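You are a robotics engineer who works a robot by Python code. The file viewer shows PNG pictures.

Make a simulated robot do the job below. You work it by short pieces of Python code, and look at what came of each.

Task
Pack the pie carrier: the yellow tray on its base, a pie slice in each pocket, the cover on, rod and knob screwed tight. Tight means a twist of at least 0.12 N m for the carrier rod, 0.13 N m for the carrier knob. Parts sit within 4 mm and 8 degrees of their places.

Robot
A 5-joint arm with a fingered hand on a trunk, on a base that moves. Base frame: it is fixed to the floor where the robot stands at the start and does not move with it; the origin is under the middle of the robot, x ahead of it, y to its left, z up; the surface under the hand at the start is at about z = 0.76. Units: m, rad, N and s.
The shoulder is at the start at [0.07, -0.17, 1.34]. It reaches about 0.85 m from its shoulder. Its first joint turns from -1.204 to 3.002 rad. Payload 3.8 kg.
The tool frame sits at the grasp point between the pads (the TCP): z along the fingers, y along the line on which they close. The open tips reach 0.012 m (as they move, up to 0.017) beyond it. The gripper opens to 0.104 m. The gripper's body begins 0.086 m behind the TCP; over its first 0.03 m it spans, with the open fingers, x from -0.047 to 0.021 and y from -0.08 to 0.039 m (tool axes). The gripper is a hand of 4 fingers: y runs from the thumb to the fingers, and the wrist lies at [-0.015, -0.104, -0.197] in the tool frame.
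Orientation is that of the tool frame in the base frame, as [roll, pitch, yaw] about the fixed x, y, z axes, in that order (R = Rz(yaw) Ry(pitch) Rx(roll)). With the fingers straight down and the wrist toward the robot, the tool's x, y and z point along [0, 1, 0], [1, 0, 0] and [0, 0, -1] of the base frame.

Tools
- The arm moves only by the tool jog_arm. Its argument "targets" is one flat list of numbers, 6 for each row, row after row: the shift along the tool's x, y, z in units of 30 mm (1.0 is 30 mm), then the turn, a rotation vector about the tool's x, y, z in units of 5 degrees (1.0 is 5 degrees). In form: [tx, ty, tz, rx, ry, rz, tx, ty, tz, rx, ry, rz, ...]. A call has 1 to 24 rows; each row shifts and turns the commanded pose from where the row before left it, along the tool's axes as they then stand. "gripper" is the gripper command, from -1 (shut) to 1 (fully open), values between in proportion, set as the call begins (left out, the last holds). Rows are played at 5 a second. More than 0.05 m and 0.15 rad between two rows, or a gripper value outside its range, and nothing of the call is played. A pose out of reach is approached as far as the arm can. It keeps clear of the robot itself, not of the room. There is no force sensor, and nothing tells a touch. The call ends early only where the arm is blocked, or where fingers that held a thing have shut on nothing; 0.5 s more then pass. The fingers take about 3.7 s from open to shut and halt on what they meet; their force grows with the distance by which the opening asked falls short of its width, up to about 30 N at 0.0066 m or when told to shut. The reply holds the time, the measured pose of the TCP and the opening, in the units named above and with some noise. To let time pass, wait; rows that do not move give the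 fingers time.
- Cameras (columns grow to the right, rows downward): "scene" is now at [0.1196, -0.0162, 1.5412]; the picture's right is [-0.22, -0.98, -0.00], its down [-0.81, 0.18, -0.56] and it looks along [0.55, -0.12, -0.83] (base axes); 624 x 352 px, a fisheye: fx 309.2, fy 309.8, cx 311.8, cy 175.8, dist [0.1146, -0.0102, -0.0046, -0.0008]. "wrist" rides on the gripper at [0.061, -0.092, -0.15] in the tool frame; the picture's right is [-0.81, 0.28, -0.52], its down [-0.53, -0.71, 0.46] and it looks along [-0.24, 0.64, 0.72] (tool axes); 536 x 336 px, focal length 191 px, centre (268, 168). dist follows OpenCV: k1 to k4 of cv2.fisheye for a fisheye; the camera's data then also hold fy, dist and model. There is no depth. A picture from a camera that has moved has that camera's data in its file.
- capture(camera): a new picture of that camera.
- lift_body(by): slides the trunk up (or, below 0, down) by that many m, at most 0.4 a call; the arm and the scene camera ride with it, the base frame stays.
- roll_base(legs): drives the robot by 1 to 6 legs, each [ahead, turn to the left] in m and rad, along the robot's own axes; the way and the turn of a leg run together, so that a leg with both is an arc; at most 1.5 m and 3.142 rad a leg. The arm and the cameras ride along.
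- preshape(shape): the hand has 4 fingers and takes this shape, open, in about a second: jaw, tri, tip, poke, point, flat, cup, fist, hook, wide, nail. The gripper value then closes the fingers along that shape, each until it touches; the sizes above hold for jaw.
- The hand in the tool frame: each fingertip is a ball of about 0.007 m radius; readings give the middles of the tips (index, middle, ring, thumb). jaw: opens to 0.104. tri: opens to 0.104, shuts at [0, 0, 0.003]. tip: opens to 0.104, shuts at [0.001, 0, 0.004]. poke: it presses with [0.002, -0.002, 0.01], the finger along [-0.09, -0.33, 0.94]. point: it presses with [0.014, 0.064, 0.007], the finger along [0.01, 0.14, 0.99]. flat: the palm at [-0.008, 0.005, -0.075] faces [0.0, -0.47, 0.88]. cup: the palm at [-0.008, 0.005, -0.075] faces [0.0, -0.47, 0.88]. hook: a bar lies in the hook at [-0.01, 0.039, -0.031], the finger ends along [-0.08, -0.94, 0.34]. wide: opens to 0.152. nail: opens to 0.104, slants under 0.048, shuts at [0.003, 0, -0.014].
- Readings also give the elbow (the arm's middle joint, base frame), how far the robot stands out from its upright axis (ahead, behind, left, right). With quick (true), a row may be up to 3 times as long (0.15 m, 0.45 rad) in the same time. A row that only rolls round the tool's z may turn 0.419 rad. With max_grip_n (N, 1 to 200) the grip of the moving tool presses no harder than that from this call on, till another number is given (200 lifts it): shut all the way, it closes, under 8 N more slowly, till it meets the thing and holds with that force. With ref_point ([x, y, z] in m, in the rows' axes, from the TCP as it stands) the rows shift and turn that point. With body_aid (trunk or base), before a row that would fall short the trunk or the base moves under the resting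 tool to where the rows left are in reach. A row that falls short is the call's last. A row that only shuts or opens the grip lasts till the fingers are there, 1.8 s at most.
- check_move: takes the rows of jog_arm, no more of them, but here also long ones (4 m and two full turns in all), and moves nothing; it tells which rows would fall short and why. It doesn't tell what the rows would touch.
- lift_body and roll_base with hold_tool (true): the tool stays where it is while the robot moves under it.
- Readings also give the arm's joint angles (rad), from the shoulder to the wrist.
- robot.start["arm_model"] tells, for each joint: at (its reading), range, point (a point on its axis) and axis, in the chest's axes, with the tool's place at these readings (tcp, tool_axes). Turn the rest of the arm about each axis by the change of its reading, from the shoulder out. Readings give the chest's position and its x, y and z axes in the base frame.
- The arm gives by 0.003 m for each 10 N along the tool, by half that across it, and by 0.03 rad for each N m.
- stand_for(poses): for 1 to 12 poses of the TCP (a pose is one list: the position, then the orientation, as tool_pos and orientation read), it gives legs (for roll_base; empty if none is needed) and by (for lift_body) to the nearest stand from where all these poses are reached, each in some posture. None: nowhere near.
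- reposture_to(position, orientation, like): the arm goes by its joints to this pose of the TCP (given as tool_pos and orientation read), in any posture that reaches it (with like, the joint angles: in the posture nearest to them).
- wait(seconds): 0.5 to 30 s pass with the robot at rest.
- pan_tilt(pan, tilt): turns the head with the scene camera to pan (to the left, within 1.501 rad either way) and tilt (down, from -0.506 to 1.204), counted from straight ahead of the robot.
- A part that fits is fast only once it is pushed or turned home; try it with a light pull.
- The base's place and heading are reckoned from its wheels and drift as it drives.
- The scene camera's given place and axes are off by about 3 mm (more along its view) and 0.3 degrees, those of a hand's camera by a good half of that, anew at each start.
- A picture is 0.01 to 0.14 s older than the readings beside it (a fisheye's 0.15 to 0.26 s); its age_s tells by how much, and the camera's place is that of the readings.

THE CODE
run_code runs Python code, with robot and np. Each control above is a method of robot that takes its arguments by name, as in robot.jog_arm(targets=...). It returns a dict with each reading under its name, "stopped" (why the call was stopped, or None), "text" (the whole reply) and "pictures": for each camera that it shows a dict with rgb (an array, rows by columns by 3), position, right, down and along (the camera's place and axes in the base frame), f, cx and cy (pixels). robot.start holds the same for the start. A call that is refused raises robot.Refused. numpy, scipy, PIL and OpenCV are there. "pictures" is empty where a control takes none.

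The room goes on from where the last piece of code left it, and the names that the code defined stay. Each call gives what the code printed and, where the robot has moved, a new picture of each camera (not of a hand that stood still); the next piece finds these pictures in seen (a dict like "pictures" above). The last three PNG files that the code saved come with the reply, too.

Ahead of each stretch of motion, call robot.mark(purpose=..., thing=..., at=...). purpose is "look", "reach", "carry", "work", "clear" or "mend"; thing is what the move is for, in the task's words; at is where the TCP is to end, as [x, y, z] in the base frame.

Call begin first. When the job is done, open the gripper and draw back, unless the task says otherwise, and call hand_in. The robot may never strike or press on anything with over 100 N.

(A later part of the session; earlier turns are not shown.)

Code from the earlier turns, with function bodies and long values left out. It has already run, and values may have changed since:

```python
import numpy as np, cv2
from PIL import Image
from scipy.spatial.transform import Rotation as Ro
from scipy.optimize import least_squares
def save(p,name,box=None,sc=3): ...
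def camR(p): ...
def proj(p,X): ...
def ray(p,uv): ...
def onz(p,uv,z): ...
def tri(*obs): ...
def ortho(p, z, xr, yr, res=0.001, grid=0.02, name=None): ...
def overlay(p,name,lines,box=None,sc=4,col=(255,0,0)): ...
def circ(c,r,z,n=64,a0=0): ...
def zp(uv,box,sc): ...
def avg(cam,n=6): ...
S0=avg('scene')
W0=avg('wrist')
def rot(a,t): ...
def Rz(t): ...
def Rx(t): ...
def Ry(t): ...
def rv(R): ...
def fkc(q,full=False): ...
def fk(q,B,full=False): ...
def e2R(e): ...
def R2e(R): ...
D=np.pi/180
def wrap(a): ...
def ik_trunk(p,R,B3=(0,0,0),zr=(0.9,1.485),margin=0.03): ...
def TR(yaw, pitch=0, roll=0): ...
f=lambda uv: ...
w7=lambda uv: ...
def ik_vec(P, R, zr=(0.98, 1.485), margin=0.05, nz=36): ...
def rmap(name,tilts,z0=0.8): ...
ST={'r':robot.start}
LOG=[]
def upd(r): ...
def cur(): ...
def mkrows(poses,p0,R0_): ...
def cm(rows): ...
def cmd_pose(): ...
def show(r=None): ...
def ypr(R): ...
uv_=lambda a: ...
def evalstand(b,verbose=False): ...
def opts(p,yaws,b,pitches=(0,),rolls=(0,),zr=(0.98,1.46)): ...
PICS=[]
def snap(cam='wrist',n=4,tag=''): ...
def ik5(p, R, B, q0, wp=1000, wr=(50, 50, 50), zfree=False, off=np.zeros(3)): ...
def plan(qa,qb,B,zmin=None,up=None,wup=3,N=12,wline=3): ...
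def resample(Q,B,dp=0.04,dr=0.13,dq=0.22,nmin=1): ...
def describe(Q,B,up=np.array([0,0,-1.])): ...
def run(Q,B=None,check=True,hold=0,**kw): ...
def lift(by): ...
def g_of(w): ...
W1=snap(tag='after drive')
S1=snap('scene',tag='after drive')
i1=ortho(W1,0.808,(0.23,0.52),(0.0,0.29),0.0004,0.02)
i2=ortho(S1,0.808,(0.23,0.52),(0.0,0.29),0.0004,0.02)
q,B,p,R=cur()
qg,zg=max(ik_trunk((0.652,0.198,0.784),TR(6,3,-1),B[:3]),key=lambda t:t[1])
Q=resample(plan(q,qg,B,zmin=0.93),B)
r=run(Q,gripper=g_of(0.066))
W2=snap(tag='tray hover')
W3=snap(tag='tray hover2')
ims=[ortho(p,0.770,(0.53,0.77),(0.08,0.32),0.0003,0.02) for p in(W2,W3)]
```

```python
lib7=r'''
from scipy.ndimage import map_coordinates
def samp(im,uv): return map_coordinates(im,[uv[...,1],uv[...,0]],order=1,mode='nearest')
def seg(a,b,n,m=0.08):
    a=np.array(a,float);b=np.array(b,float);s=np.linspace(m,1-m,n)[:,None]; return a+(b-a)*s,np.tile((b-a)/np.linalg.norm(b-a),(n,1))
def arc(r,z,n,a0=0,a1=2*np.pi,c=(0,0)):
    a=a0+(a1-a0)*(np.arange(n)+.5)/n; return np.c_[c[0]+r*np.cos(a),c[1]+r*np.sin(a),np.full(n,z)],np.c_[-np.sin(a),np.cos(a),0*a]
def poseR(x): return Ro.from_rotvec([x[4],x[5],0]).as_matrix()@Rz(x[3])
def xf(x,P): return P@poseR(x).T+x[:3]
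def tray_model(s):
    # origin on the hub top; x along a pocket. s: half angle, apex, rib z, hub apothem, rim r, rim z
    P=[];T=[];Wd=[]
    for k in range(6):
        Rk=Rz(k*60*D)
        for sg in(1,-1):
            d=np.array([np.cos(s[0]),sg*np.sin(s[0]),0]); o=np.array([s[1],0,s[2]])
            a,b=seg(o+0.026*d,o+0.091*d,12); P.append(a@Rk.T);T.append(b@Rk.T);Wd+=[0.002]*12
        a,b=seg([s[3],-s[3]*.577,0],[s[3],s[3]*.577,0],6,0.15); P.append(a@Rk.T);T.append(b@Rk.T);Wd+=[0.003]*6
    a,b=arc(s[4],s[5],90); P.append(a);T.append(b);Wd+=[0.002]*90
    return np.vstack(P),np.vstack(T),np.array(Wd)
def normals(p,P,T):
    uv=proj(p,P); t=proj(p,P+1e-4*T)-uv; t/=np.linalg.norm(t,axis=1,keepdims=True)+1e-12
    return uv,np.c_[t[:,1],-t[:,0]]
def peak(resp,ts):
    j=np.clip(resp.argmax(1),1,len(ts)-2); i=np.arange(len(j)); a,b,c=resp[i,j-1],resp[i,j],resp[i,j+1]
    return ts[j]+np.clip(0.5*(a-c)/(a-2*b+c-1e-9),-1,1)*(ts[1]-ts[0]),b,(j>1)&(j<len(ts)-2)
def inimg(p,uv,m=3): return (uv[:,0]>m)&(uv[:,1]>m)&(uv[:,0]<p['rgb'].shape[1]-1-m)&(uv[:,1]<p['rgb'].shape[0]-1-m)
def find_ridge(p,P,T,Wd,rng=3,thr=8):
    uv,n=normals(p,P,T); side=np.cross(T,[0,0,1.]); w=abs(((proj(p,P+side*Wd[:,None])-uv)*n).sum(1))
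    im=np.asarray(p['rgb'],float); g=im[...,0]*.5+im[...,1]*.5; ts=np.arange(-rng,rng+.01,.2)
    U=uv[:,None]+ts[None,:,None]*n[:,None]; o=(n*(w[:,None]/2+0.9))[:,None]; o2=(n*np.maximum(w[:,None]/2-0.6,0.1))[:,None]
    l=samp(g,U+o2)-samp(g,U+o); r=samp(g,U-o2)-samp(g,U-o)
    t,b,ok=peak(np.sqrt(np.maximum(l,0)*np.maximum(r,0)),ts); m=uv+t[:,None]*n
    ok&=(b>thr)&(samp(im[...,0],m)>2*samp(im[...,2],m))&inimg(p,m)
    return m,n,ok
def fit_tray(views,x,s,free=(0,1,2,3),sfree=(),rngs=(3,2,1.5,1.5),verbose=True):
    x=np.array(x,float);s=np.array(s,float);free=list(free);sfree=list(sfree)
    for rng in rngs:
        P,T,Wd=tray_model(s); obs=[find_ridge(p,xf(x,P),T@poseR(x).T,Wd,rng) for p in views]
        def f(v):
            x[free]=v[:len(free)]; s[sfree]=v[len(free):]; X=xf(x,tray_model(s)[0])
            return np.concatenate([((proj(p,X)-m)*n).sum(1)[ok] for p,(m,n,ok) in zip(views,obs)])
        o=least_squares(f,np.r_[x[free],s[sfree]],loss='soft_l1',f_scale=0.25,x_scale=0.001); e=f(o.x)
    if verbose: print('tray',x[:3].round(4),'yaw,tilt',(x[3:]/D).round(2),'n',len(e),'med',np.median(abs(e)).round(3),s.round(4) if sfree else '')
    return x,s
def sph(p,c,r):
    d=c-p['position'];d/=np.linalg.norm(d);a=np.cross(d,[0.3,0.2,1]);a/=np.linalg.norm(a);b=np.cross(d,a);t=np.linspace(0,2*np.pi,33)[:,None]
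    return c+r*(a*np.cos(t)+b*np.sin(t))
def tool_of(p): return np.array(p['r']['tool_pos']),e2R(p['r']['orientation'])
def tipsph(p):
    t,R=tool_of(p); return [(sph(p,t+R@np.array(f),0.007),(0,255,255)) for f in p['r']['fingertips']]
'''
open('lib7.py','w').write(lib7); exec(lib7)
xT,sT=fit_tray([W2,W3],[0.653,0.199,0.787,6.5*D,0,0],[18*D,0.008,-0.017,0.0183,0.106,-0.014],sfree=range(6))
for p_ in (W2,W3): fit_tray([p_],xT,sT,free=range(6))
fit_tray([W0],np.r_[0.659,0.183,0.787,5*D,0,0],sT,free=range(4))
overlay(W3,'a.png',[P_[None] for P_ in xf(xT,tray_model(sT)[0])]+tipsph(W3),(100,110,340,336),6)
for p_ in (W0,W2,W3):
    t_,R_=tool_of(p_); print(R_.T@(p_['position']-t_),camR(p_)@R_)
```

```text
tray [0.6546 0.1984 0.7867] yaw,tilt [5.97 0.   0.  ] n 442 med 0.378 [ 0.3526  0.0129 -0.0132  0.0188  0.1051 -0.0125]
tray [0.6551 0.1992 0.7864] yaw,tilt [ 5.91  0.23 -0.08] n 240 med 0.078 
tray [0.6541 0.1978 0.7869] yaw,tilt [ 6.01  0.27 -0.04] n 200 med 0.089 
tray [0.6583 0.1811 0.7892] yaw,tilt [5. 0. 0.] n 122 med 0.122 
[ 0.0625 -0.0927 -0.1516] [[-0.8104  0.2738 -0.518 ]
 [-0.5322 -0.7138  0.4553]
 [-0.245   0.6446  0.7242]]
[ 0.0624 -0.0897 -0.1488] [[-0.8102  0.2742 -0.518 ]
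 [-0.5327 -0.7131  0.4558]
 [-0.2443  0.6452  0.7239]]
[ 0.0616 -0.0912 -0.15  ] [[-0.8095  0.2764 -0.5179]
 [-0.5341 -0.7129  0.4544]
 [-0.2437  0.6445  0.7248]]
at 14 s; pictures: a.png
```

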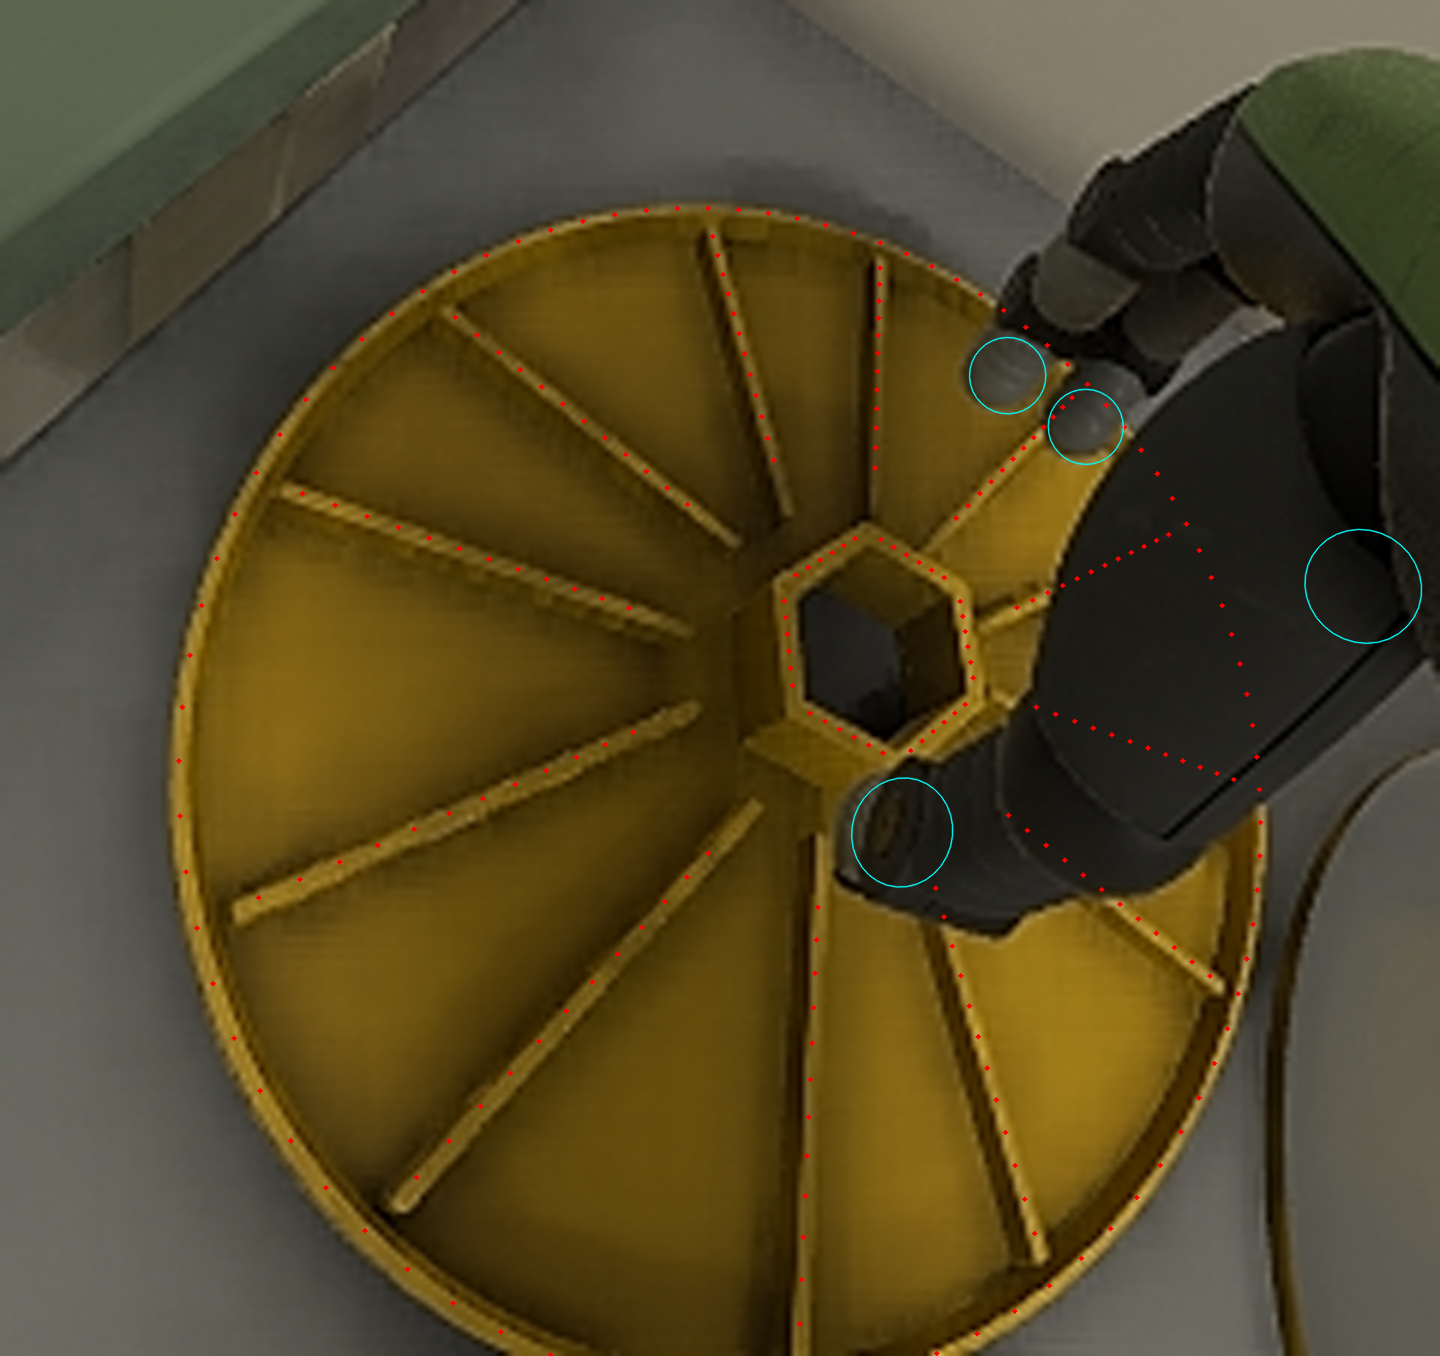

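```python
r=upd(robot.wait(seconds=0.5)); show()
q,B,p,R=cur(); print(fk(q,B)[0],ypr(fk(q,B)[1]),r['chest axes']); pc,Rc=cmd_pose(); print(pc,ypr(Rc))
for i in range(3):
    w=robot.capture(camera='wrist')['pictures']['wrist']; print(w['position'],R.T@(w['position']-p),(camR(w)@R)[2],w['age_s'])
print(W3['position'])
```

```text
t 14.2 stopped: None | pos [0.6516, 0.1987, 0.8261] ypr [ 5.97  3.13 -0.98] w 0.0652 q [ 0.792  0.639  0.646 -0.977  0.681] B [-0.1496 -0.0956  1.1501  1.2217]
[0.6514 0.1983 0.8269] [ 6.0586  3.1335 -0.9833] [[0.4084, 0.9128, 0.0], [-0.9128, 0.4084, 0.0002], [0.0002, -0.0001, 1.0]]
[0.6512 0.1983 0.8261] [ 5.9997  3.019  -0.9947]
[0.5455 0.2511 0.9686] [ 0.0606 -0.0922 -0.1488] [-0.2424  0.6448  0.725 ] 0.024
[0.5455 0.2511 0.9686] [ 0.0606 -0.0922 -0.1488] [-0.2424  0.6448  0.725 ] 0.024
[0.5455 0.2511 0.9686] [ 0.0606 -0.0922 -0.1488] [-0.2424  0.6448  0.725 ] 0.024
[0.5464 0.2517 0.9711]
at 14 s; pictures: scene, wrist
```

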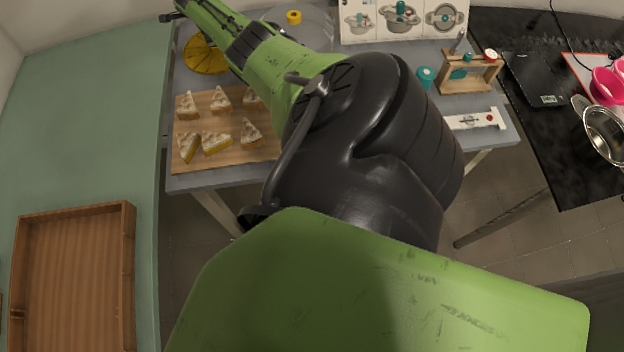

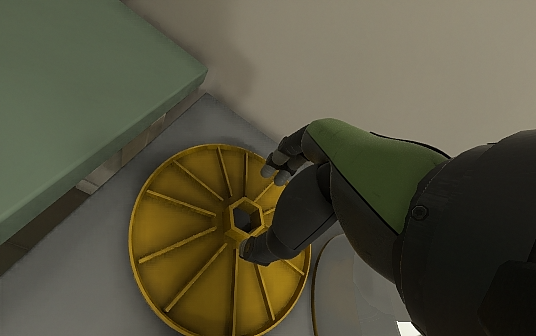

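```python
W4=snap(tag='tray hover2b')
w=dict(W3); w['rgb']=W4['rgb']
fit_tray([W3],xT,sT,free=range(6)); fit_tray([w],xT,sT,free=range(6)); fit_tray([W4],xT,sT,free=range(6))
for p_ in PICS:
    if p_['cam']=='wrist':
        t_,R_=tool_of(p_); print(p_['tag'],R_.T@(p_['position']-t_),rv(camR(p_)@R_)/D)
for l in LOG: print(l['time_s'],l['tool_pos'],l['orientation'],l['joint angles'],l['chest position'],l['elbow'])
```

```text
tray [0.6541 0.1978 0.7869] yaw,tilt [ 6.01  0.27 -0.04] n 200 med 0.089 
tray [0.6543 0.198  0.7877] yaw,tilt [ 5.99  0.29 -0.02] n 199 med 0.075 
tray [0.6534 0.1977 0.7852] yaw,tilt [ 6.03  0.36 -0.02] n 199 med 0.075 
start [ 0.0625 -0.0927 -0.1516] [  33.4809  -48.2609 -142.5288]
after drive [ 0.0605 -0.0902 -0.1489] [  33.2974  -48.157  -142.4039]
tray hover [ 0.0624 -0.0897 -0.1488] [  33.4522  -48.3113 -142.4844]
tray hover2 [ 0.0616 -0.0912 -0.15  ] [  33.3976  -48.1935 -142.4078]
tray hover2b [ 0.0606 -0.0922 -0.1488] [  33.3019  -48.2318 -142.4058]
4.4 [0.3959, -0.3045, 0.9853] [3.141, 0.0, 1.571] [-0.925, 2.073, 0.0, 2.313, 0.0, -0.742, 2.073] [0.0004, -0.0015, 1.3401] [0.2179, -0.4634, 1.416]
7.7 [0.2886, 0.1418, 0.9856] [-3.141, 0.0, 2.72] [-0.927, 2.077, 0.0, 2.311, 0.0, -0.74, 2.075] [-0.1497, -0.0954, 1.3404] [0.3658, -0.0868, 1.4156]
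8.6 [0.2886, 0.1419, 0.9856] [-3.141, 0.0, 2.72] [-0.927, 2.075, 0.0, 2.311, 0.0, -0.74, 2.075] [-0.1499, -0.0952, 1.3404] [0.3649, -0.083, 1.4155]
11.7 [0.6504, 0.1988, 0.9456] [3.091, 0.018, 1.676] [0.798, 0.639, 0.0, 0.637, 0.0, -0.976, 0.677] [-0.1499, -0.0954, 1.3404] [0.3064, 0.0146, 1.1713]
13.7 [0.6517, 0.1982, 0.8274] [3.087, 0.017, 1.674] [0.792, 0.641, 0.0, 0.648, 0.0, -0.979, 0.681] [-0.1498, -0.0956, 1.2217] [0.306, 0.0134, 1.0527]
14.2 [0.6516, 0.1987, 0.8261] [3.087, 0.017, 1.674] [0.792, 0.639, 0.0, 0.646, 0.0, -0.977, 0.681] [-0.1496, -0.0956, 1.2217] [0.306, 0.0134, 1.0527]
at 14 s; pictures: none, as the robot has not moved
```

```python
lib8=r'''
MNT={'t':np.array([0.0613,-0.0915,-0.1498]),'R':Ro.from_rotvec(np.array([33.386,-48.231,-142.446])*D).as_matrix()}
def recam(p):
    if p.get('cam')=='wrist':
        t,R=tool_of(p); p['position']=t+R@MNT['t']; p['right'],p['down'],p['along']=MNT['R']@R.T; p['cx']=267.5;p['cy']=167.5
    return p
def snap(cam='wrist',n=4,tag='',w=True):
    if w and cam=='wrist': upd(robot.wait(seconds=0.5))
    p=avg(cam,n); p['r']={k:v for k,v in ST['r'].items() if k!='pictures'}; p['cam']=cam; p['tag']=tag
    p['raw']=(np.array(p['position']),camR(p)); PICS.append(p); return recam(p)
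def line(pts,R,B,q,wr=(50,50,50),off=np.zeros(3)):
    Q=[]
    for k,p in enumerate(pts):
        q=ik5(np.array(p),R[k] if isinstance(R,list) else R,B,q,wr=wr,off=off); Q.append(q)
    return np.array(Q)
def grip(g,n=1,**kw):
    r=upd(robot.jog_arm(targets=[0.]*6*n,gripper=float(g),**kw)); show(); print('  tips',r['fingertips']); return r
'''
open('lib8.py','w').write(lib8); exec(lib8)
for p_ in PICS: p_['raw']=(np.array(p_['position']),camR(p_)); recam(p_)
xT,_=fit_tray([W4],xT,sT,free=range(6)); fit_tray([W2],xT,sT,free=range(6))
q,B,p,R=cur()
tg=np.array([xT[0],xT[1],0.7845])
Q=line([np.r_[tg[:2],z] for z in(0.818,0.805,0.794,0.788,0.7845)],TR(6,3,0),B,q,wr=(50,50,200)); describe(Q,B); print(ypr(fk(Q[-1],B)[1]))
```

```text
tray [0.6538 0.1975 0.7863] yaw,tilt [ 5.87  0.23 -0.03] n 200 med 0.083 
tray [0.6529 0.197  0.7873] yaw,tilt [ 5.88  0.02 -0.03] n 241 med 0.082 
[ 0.81  0.64  0.58 -0.92  0.68] tcp [0.654 0.198 0.818] ypr [ 6.  3. -0.] tilt 3 wrist [0.54 0.17 1.01] elbow [0.31 0.02 1.05]
[ 0.83  0.63  0.51 -0.86  0.68] tcp [0.654 0.197 0.805] ypr [6. 3. 0.] tilt 3 wrist [0.54 0.17 1.  ] elbow [0.31 0.02 1.06]
[ 0.85  0.62  0.43 -0.79  0.68] tcp [0.654 0.197 0.794] ypr [6. 3. 1.] tilt 3 wrist [0.54 0.17 0.99] elbow [0.31 0.03 1.06]
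[ 0.86  0.62  0.39 -0.76  0.68] tcp [0.654 0.197 0.788] ypr [6. 3. 2.] tilt 3 wrist [0.54 0.16 0.98] elbow [0.31 0.03 1.06]
[ 0.87  0.62  0.36 -0.73  0.68] tcp [0.653 0.197 0.785] ypr [6. 3. 2.] tilt 4 wrist [0.54 0.16 0.98] elbow [0.31 0.03 1.07]
[5.9793 2.9636 2.1203]
at 14 s; pictures: none, as the robot has not moved
```

```python
robot.mark(purpose='reach',thing='yellow tray',at=[float(v) for v in tg])
r=run(Q,gripper=g_of(0.058))
r=grip(-1,max_grip_n=18)
W5=snap(tag='tray gripped'); print(ST['r']['width'],ST['r']['fingertips']); show()
x5,_=fit_tray([W5],xT,sT,free=range(6))
overlay(W5,'a.png',[P_[None] for P_ in xf(x5,tray_model(sT)[0])]+tipsph(W5),(110,90,350,336),5)
```

```text
t 15.4 stopped: None | pos [0.6528, 0.1979, 0.7847] ypr [5.99 2.67 2.06] w 0.0577 q [ 0.876  0.618  0.351 -0.728  0.674] B [-0.1494 -0.0955  1.1501  1.2217]
  err mm [-0.7  0.7  0. ] deg [-0.09  0.29  0.01]
t 17.1 stopped: None | pos [0.6529, 0.1977, 0.7847] ypr [6.17 2.67 1.95] w 0.0378 q [ 0.876  0.618  0.351 -0.728  0.674] B [-0.1494 -0.0956  1.1501  1.2217]
  tips [[0.0081, 0.027, 0.0046], [-0.0091, 0.0248, 0.0032], [-0.0249, -0.0069, -0.0599], [-0.0001, -0.0258, 0.0029]]
0.0373 [[0.0081, 0.027, 0.0046], [-0.0084, 0.0263, 0.0047], [-0.0257, -0.006, -0.0646], [-0.0001, -0.0258, 0.0029]]
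t 17.6 stopped: None | pos [0.6529, 0.1978, 0.7849] ypr [6.16 2.78 1.95] w 0.0373 q [ 0.874  0.618  0.353 -0.73   0.674] B [-0.1493 -0.0955  1.1501  1.2217]
tray [0.6506 0.1976 0.7865] yaw,tilt [ 5.44  0.1  -0.1 ] n 174 med 0.096
at 18 s; pictures: scene, wrist, a.png
```

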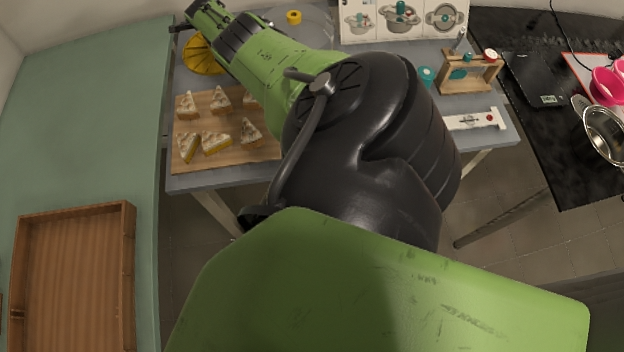

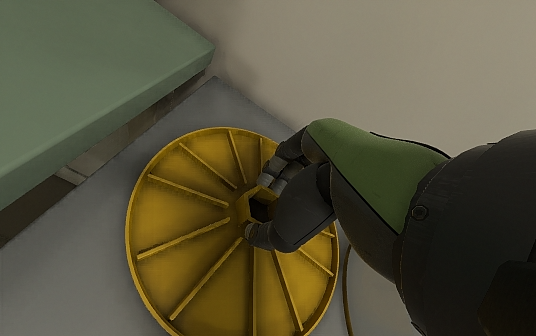

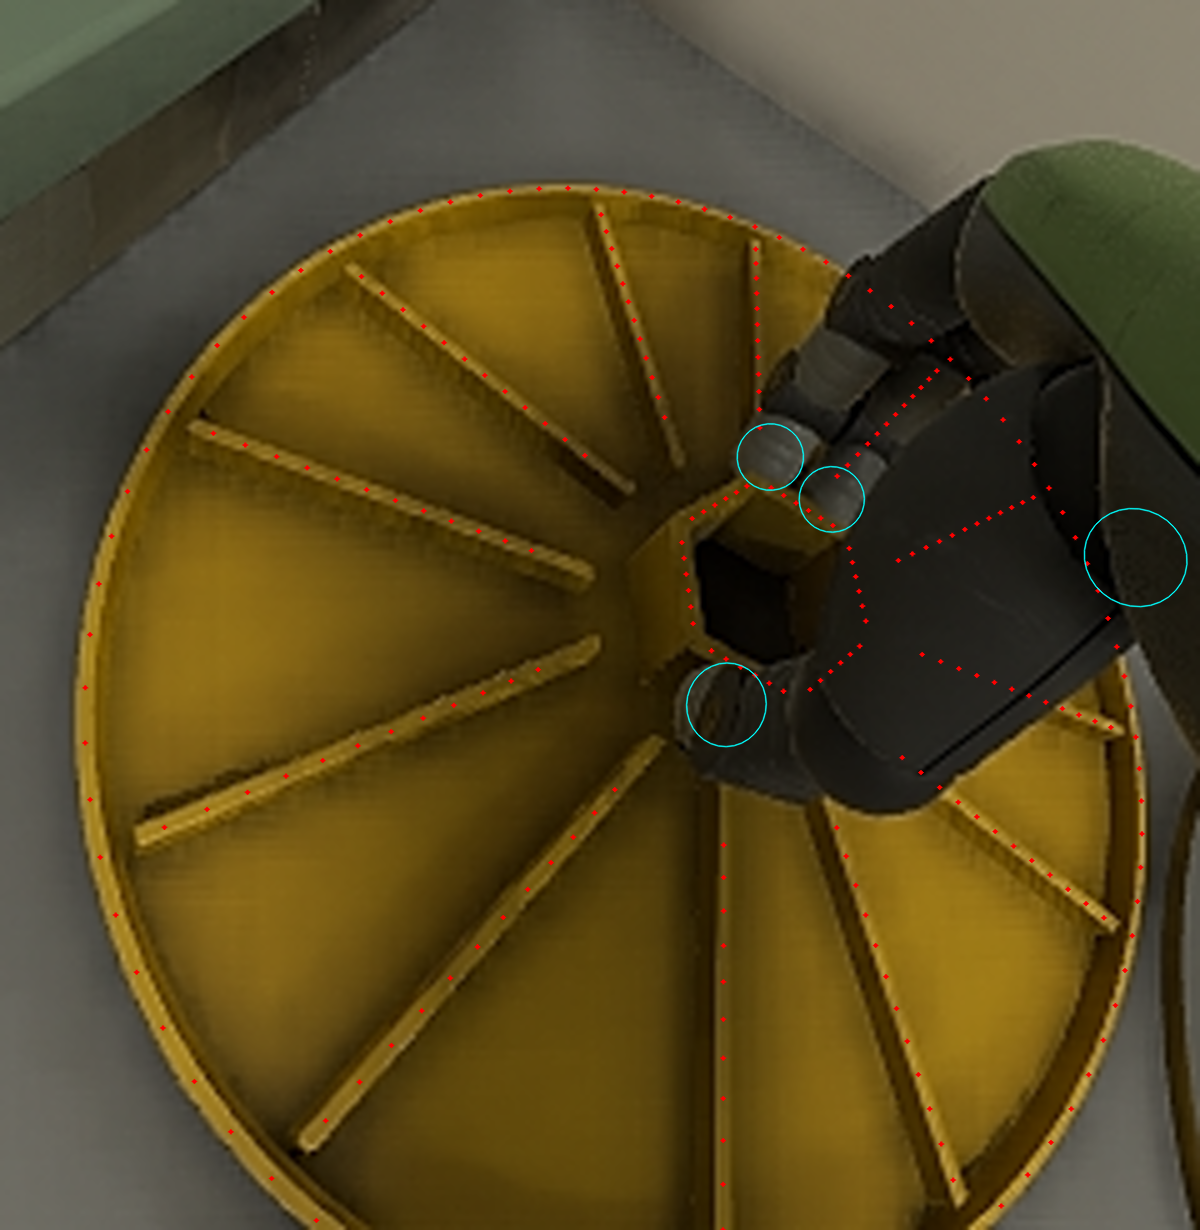

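```python
robot.mark(purpose='carry',thing='yellow tray',at=[0.384,-0.150,0.80])
lift(0.185)
W6=snap(tag='tray lifted'); S6=snap('scene',tag='tray lifted'); print(ST['r']['width'],ST['r']['fingertips'])
x6=x5.copy(); x6[:3]+=tool_of(W6)[0]-tool_of(W5)[0]
x6,_=fit_tray([W6],x6,sT,free=range(6),rngs=(6,4,3,2,1.5)); print(tool_of(W6)[0])
overlay(W6,'a.png',[P_[None] for P_ in xf(x6,tray_model(sT)[0])]+tipsph(W6),(110,90,350,336),4)
save(W0,'b.png',(0,135,210,312),7)
save(S0,'c.png',(292,202,397,302),12)
```

```text
t 20.3 stopped: the held thing left the tool; the commanded pose is now the measured one | pos [0.6555, 0.1969, 0.9632] ypr [5.71 2.9  1.72] w 0.0156 q [ 0.859  0.621  0.4   -0.764  0.682] B [-0.1484 -0.0953  1.1501  1.3959]
0.0 [[0.0093, 0.0076, 0.0031], [-0.0095, 0.0047, 0.0038], [-0.0251, -0.0074, -0.0547], [-0.0004, -0.0065, 0.0024]]
tray [0.6395 0.2053 0.9936] yaw,tilt [  8.86 -15.86 -23.59] n 14 med 0.205 
[0.6536 0.1958 0.9644]
at 21 s; pictures: scene, wrist, a.png, b.png, c.png
```

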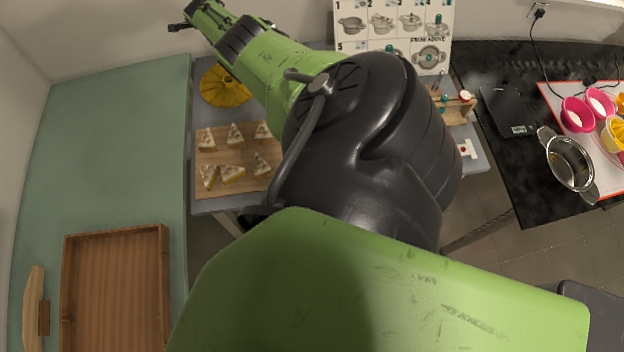

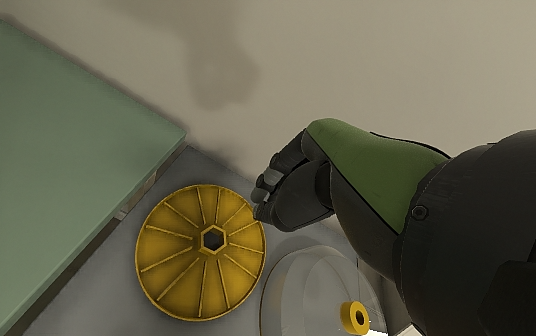

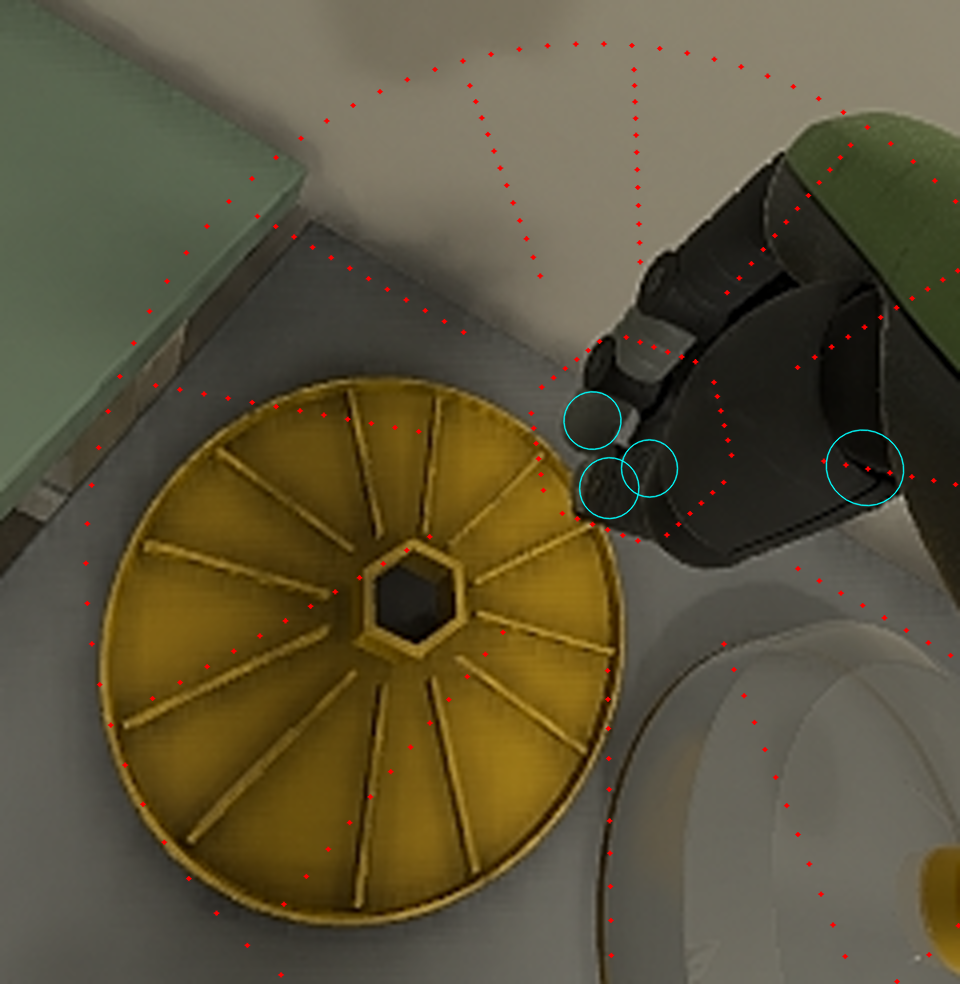

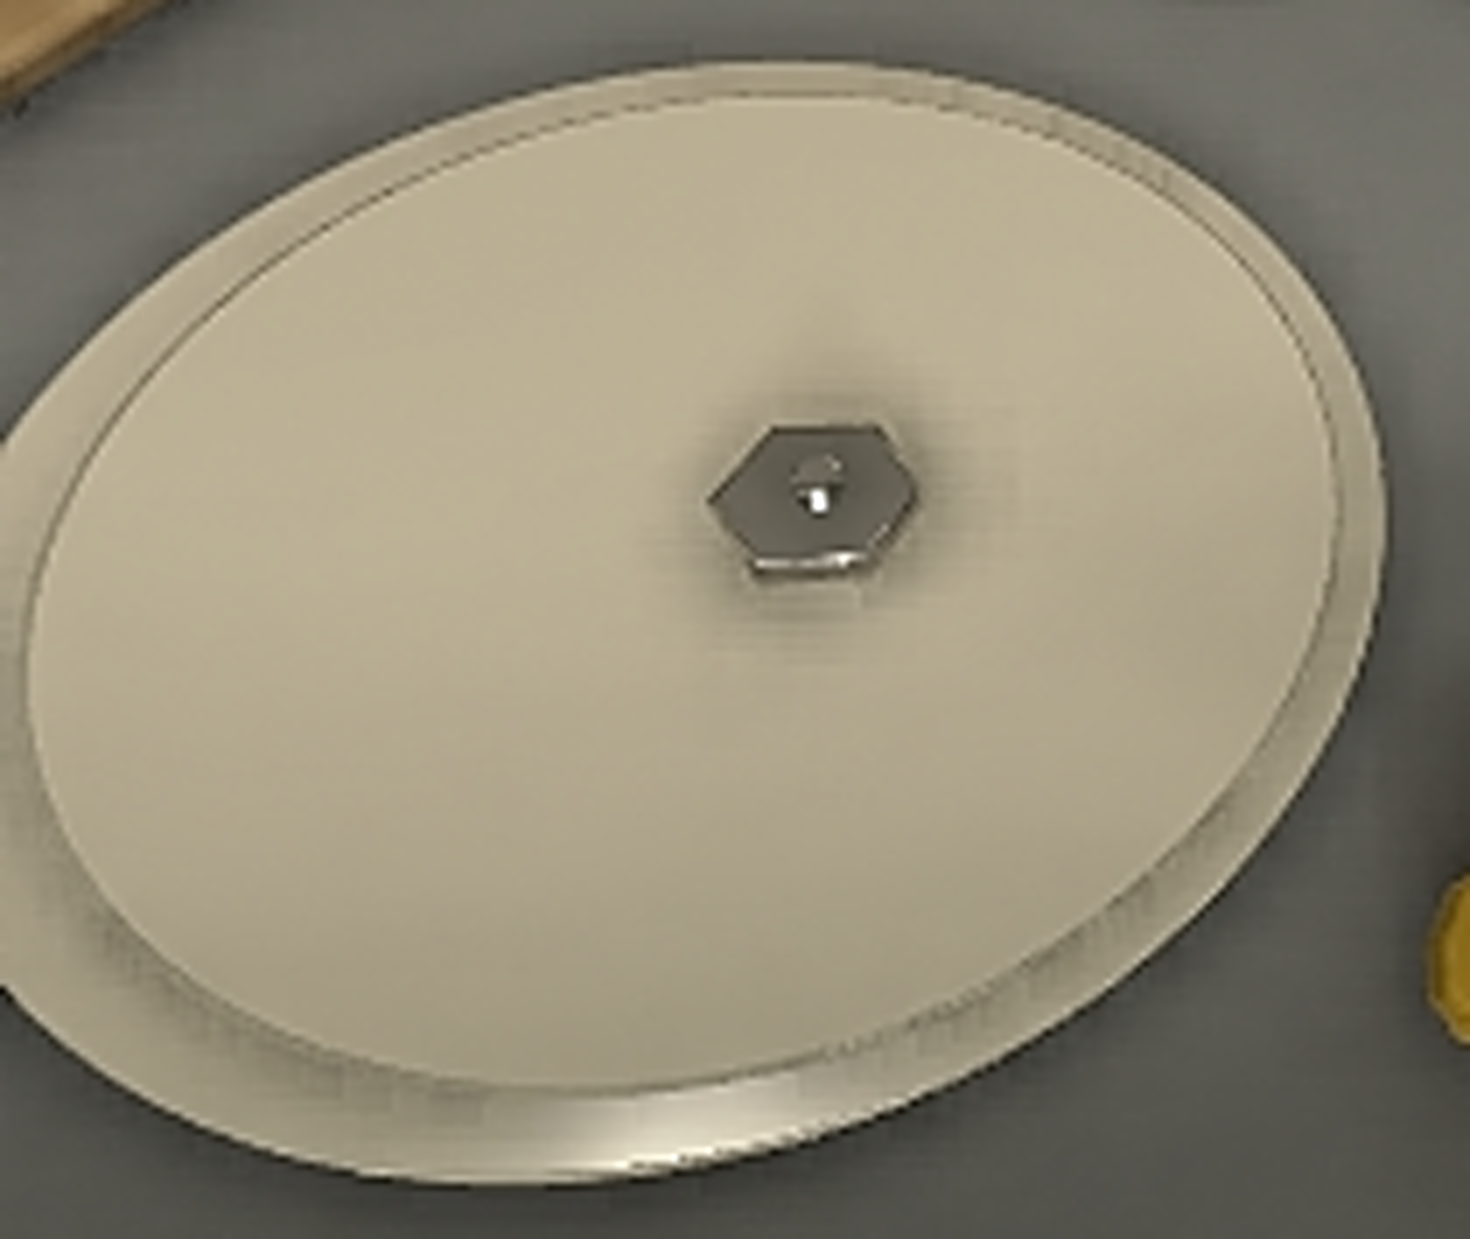

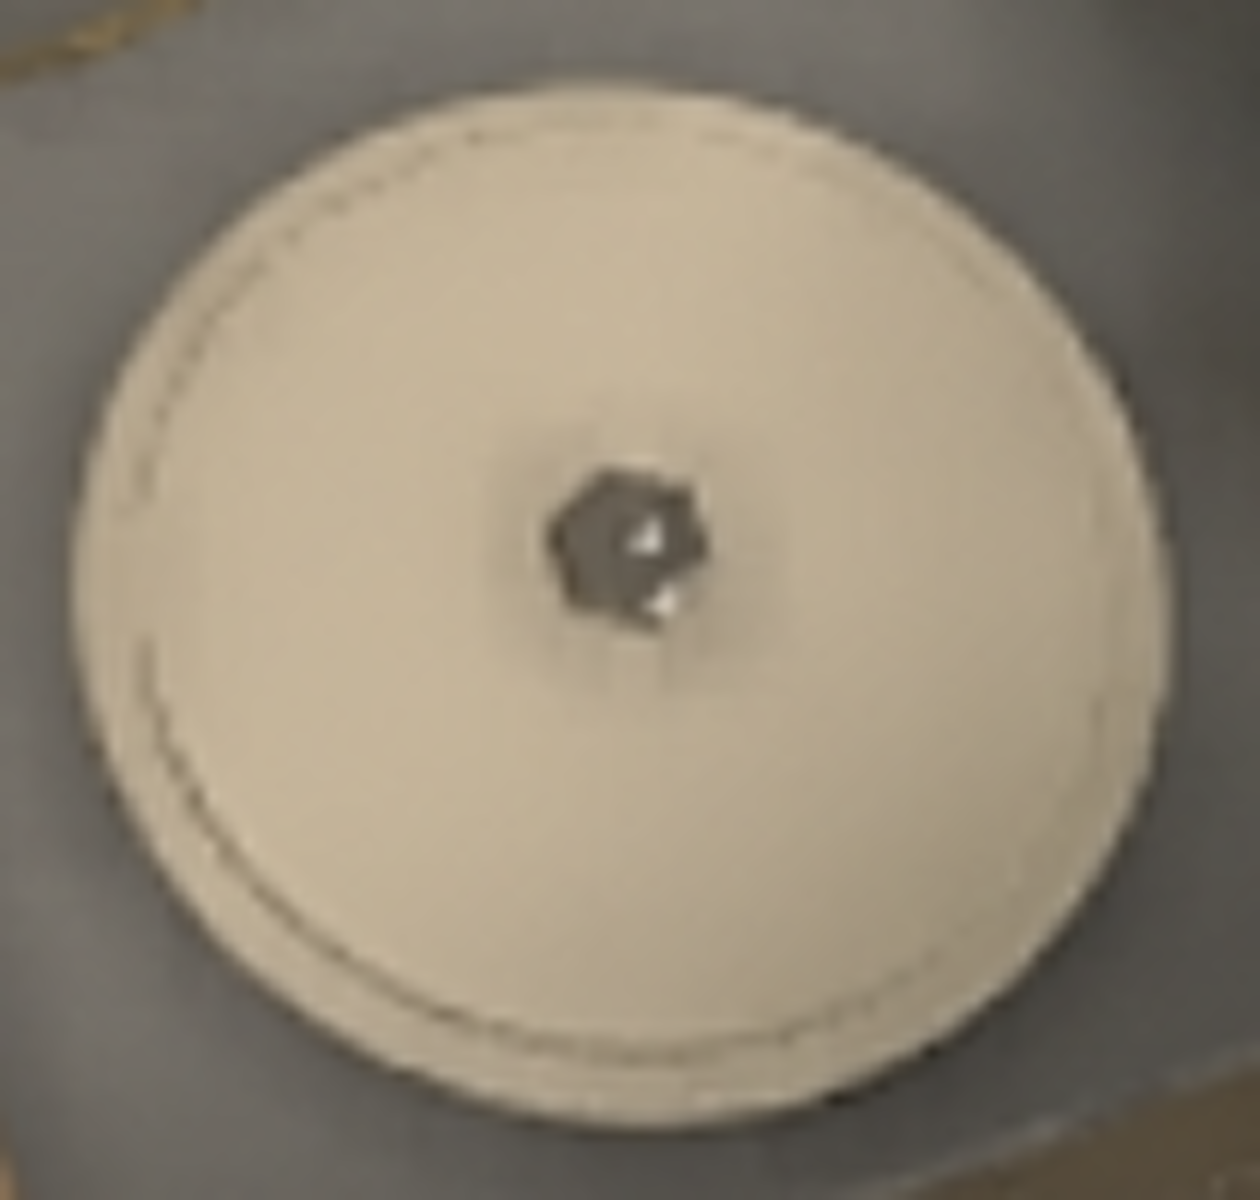

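```python
x6,_=fit_tray([W6],np.r_[0.652,0.193,0.7865,0*D,0,0],sT,free=range(4),rngs=(6,4,3,2,1.5))
x6,_=fit_tray([W6],x6,sT,free=range(6))
x1,_=fit_tray([W1],xT*[1,1,1,1,0,0],sT,free=range(4),rngs=(2,1.5,1.5))
x1,_=fit_tray([W1],xT*[1,1,1,1,0,0],sT,free=(0,1),rngs=(2,1.5,1.5))
overlay(W1,'a.png',[P_[None] for P_ in xf(xT,tray_model(sT)[0])],(290,205,420,336),8)
ims=[overlay(p_,None,tipsph(p_),(220,135,320,300),5) for p_ in(W0,W2,W6)]; Image.fromarray(np.hstack(ims)).save('b.png')
w=dict(W5); w['rgb']=255*(W5['rgb']/255)**0.6
save(w,'c.png',(225,155,305,260),10)
```

```text
tray [0.6653 0.1967 0.7879] yaw,tilt [5.43 0.   0.  ] n 249 med 0.087 
tray [0.6653 0.1967 0.7879] yaw,tilt [ 5.42 -0.03  0.1 ] n 248 med 0.087 
tray [0.6517 0.1941 0.7875] yaw,tilt [ 5.99  0.   -0.  ] n 71 med 0.14 
tray [0.6532 0.1942 0.7863] yaw,tilt [ 5.87  0.   -0.  ] n 71 med 0.164
at 21 s; pictures: a.png, b.png, c.png
```

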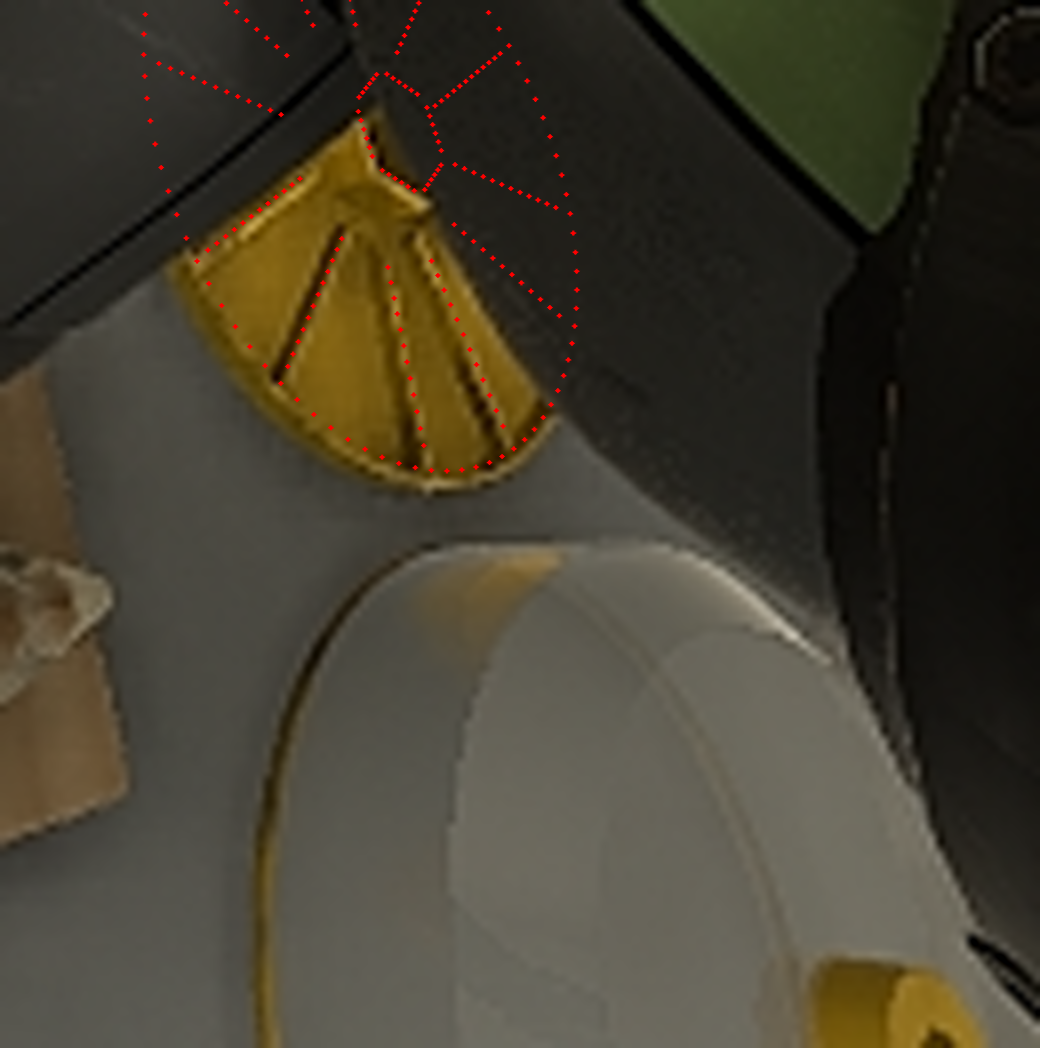

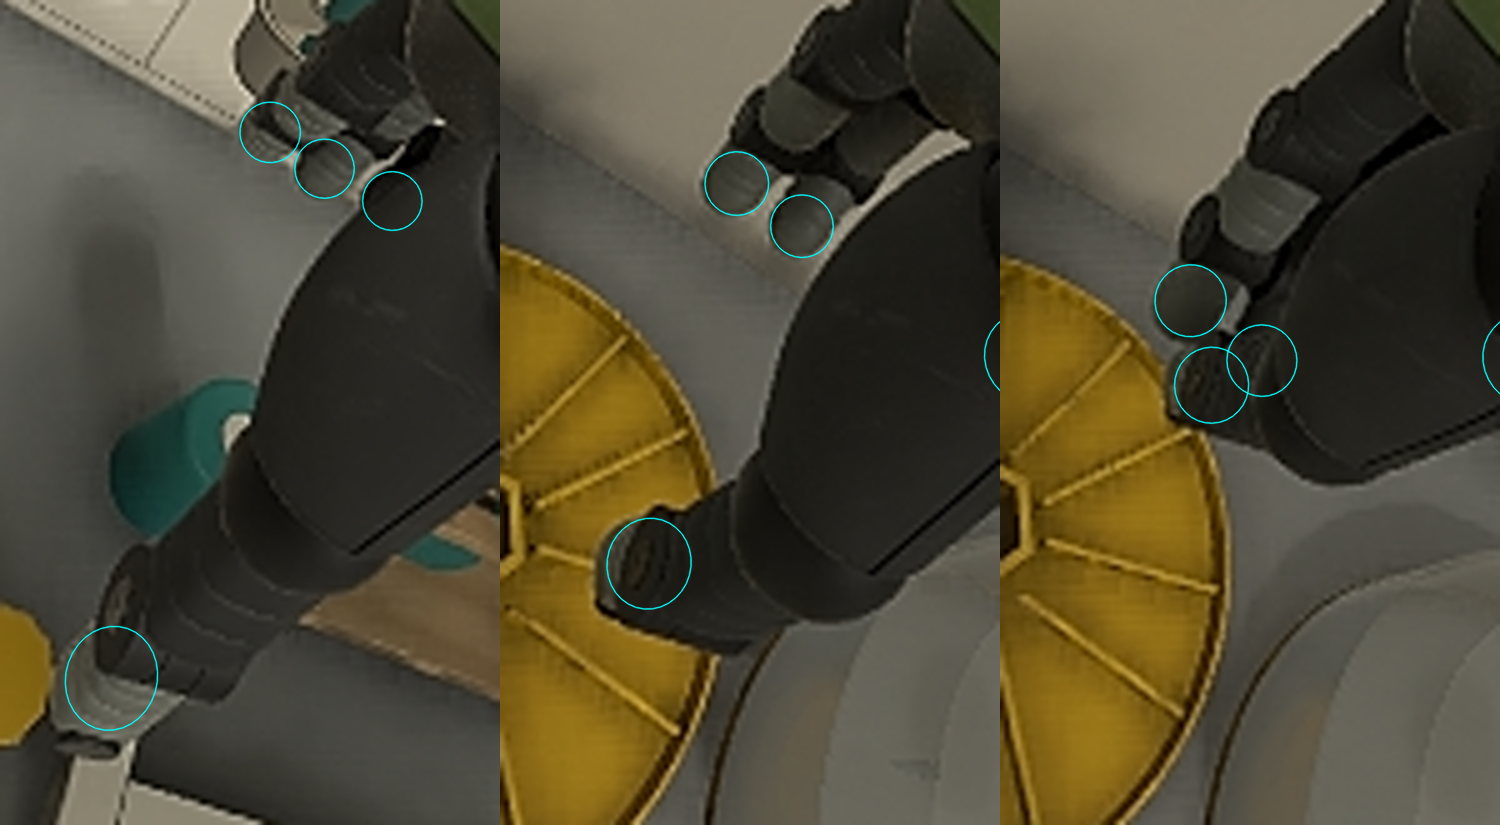

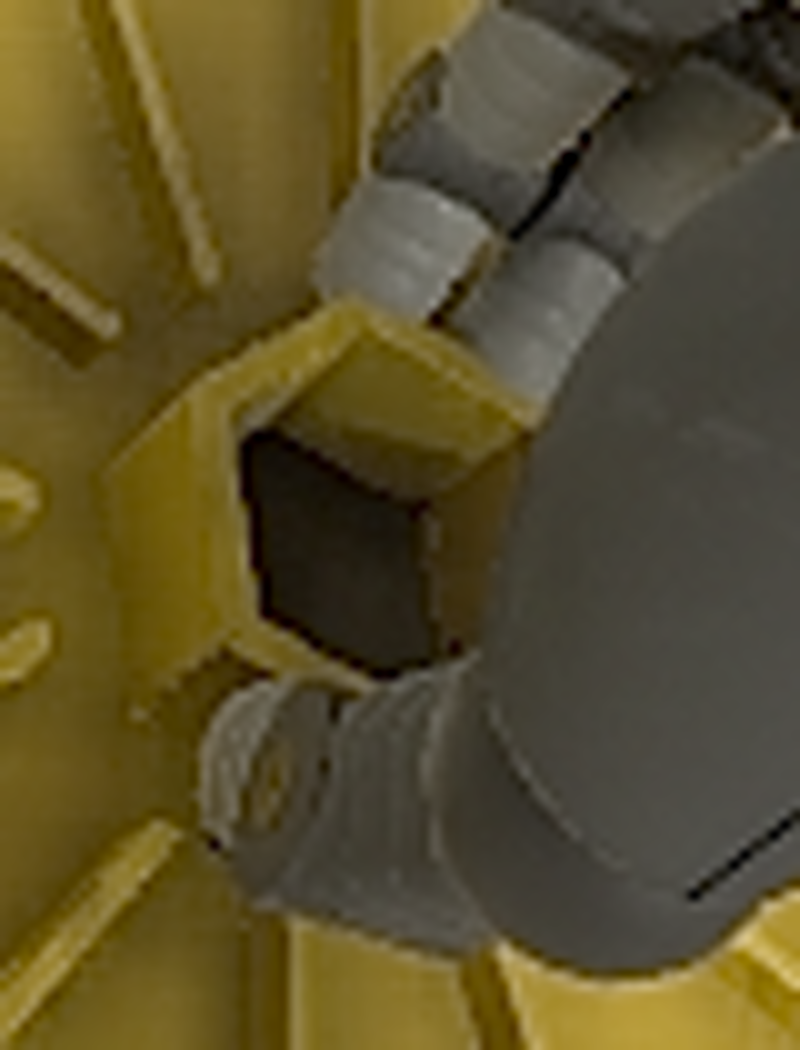

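```python
M0={k:v.copy() for k,v in MNT.items()}
def setm(m):
    MNT['t']=M0['t']+m[:3]; MNT['R']=M0['R']@Ro.from_rotvec(m[3:6]).as_matrix()
    for p_ in PICS: recam(p_)
x2,_=fit_tray([W2],xT,sT,free=range(6)); x1,_=fit_tray([W1],np.r_[0.6517,0.1941,0.7875,6*D,0,0],sT,free=range(4),rngs=(1.5,1.2))
VS=[(W1,x1,0),(W2,x2,0),(W4,xT,0),(W5,x5,1),(W6,x6,2)]
P_,T_,Wd_=tray_model(sT); OBS=[find_ridge(p_,xf(x_,P_),T_@poseR(x_).T,Wd_,1.2) for p_,x_,k in VS]
# fingertip outlines in W2/W4 by hand: centres of index and middle tips
w=dict(W4); w['rgb']=255*(W4['rgb']/255)**0.6
tipobs=[(W4,0,zp((1002,370),(100,110),6)),(W4,1,zp((1081,417),(100,110),6))]
def f(v):
    setm(v[:6]); s=v[6:12]; z=v[12]; X=tray_model(s)[0]; o=[v[:3]/0.002,v[3:6]/(0.2*D)]
    for j,((p_,x_,k),(m,n,ok)) in enumerate(zip(VS,OBS)):
        e=v[22+6*j:28+6*j]; x=np.r_[v[13+3*k:15+3*k],z,v[15+3*k],0,0]; t_=tool_of(p_)[0]
        Y=(xf(x,X)-t_)@Ro.from_rotvec(e[3:]).as_matrix().T+t_+e[:3]
        r_=((proj(p_,Y)-m)*n).sum(1)[ok]/0.25; o+=[r_/(1+r_**2)**.25,e[:3]/0.0003,e[3:]/0.0008]
        if k==1: o.append([((tool_of(p_)[1].T@(x[:3]-t_))[1]-0.0005)/0.001])
    for p_,i,uv in tipobs:
        t_,R_=tool_of(p_); o.append((proj(p_,t_+R_@np.array(p_['r']['fingertips'][i]))-uv)/1.0)
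    return np.concatenate(o)
v0=np.r_[np.zeros(6),sT,0.786,xT[[0,1,3]],x5[[0,1,3]],x6[[0,1,3]],np.zeros(30)]
o=least_squares(f,v0,x_scale=0.001); f(o.x); sd=np.sqrt(np.diag(np.linalg.inv(o.jac.T@o.jac)))
print('mount',o.x[:3]*1000,o.x[3:6]/D,'sd',sd[:3]*1000,sd[3:6]/D); print('shape',o.x[6:12],'z',o.x[12],sd[12]); print(o.x[13:22]); print(o.x[22:].reshape(-1,6)*1000)
sT=o.x[6:12].copy(); mcal=o.x[:6].copy(); x6=np.r_[o.x[19:21],o.x[12],o.x[21],0,0]
def hexa(x,ap,z): 
    a=np.arange(7)*60*D+30*D; return xf(x,np.c_[ap/.866*np.cos(a),ap/.866*np.sin(a),np.full(7,z)])
xA=np.r_[o.x[13:15],o.x[12],o.x[15],0,0]
w=dict(W4); w['rgb']=255*(W4['rgb']/255)**0.6
overlay(w,'a.png',tipsph(W4)+[hexa(xA,0.0205,0),hexa(xA,0.0205,-0.02),hexa(xA,0.0175,0),hexa(xA,0.0175,-0.023)],(205,155,305,265),10)
```

```text
tray [0.6529 0.197  0.7873] yaw,tilt [ 5.88  0.02 -0.03] n 241 med 0.082 
tray [0.6518 0.194  0.7874] yaw,tilt [5.9 0.  0. ] n 70 med 0.137 
mount [-0.7677  1.8267  1.4405] [-0.0802  0.0588  0.0758] sd [0.6294 0.7922 1.1693] [0.0471 0.0407 0.1239]
shape [ 0.3521  0.013  -0.0132  0.0189  0.1059 -0.0127] z 0.783944510162885 0.001204281820070837
[0.6558 0.1962 0.1037 0.6531 0.1967 0.0961 0.6677 0.1956 0.0964]
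[[ 0.068  -0.0193  0.0293 -0.2393 -0.1257 -0.0297]
 [-0.4985 -0.2753 -0.0994 -0.4448  0.5768  0.2064]
 [ 0.4304  0.2944 -0.2518  0.8296 -0.3676 -0.2569]
 [-0.0395 -0.0046  0.117   0.0645 -0.5559 -0.0003]
 [-0.0002  0.      0.2038 -0.1562  0.1221 -0.    ]]
at 21 s; pictures: a.png
```

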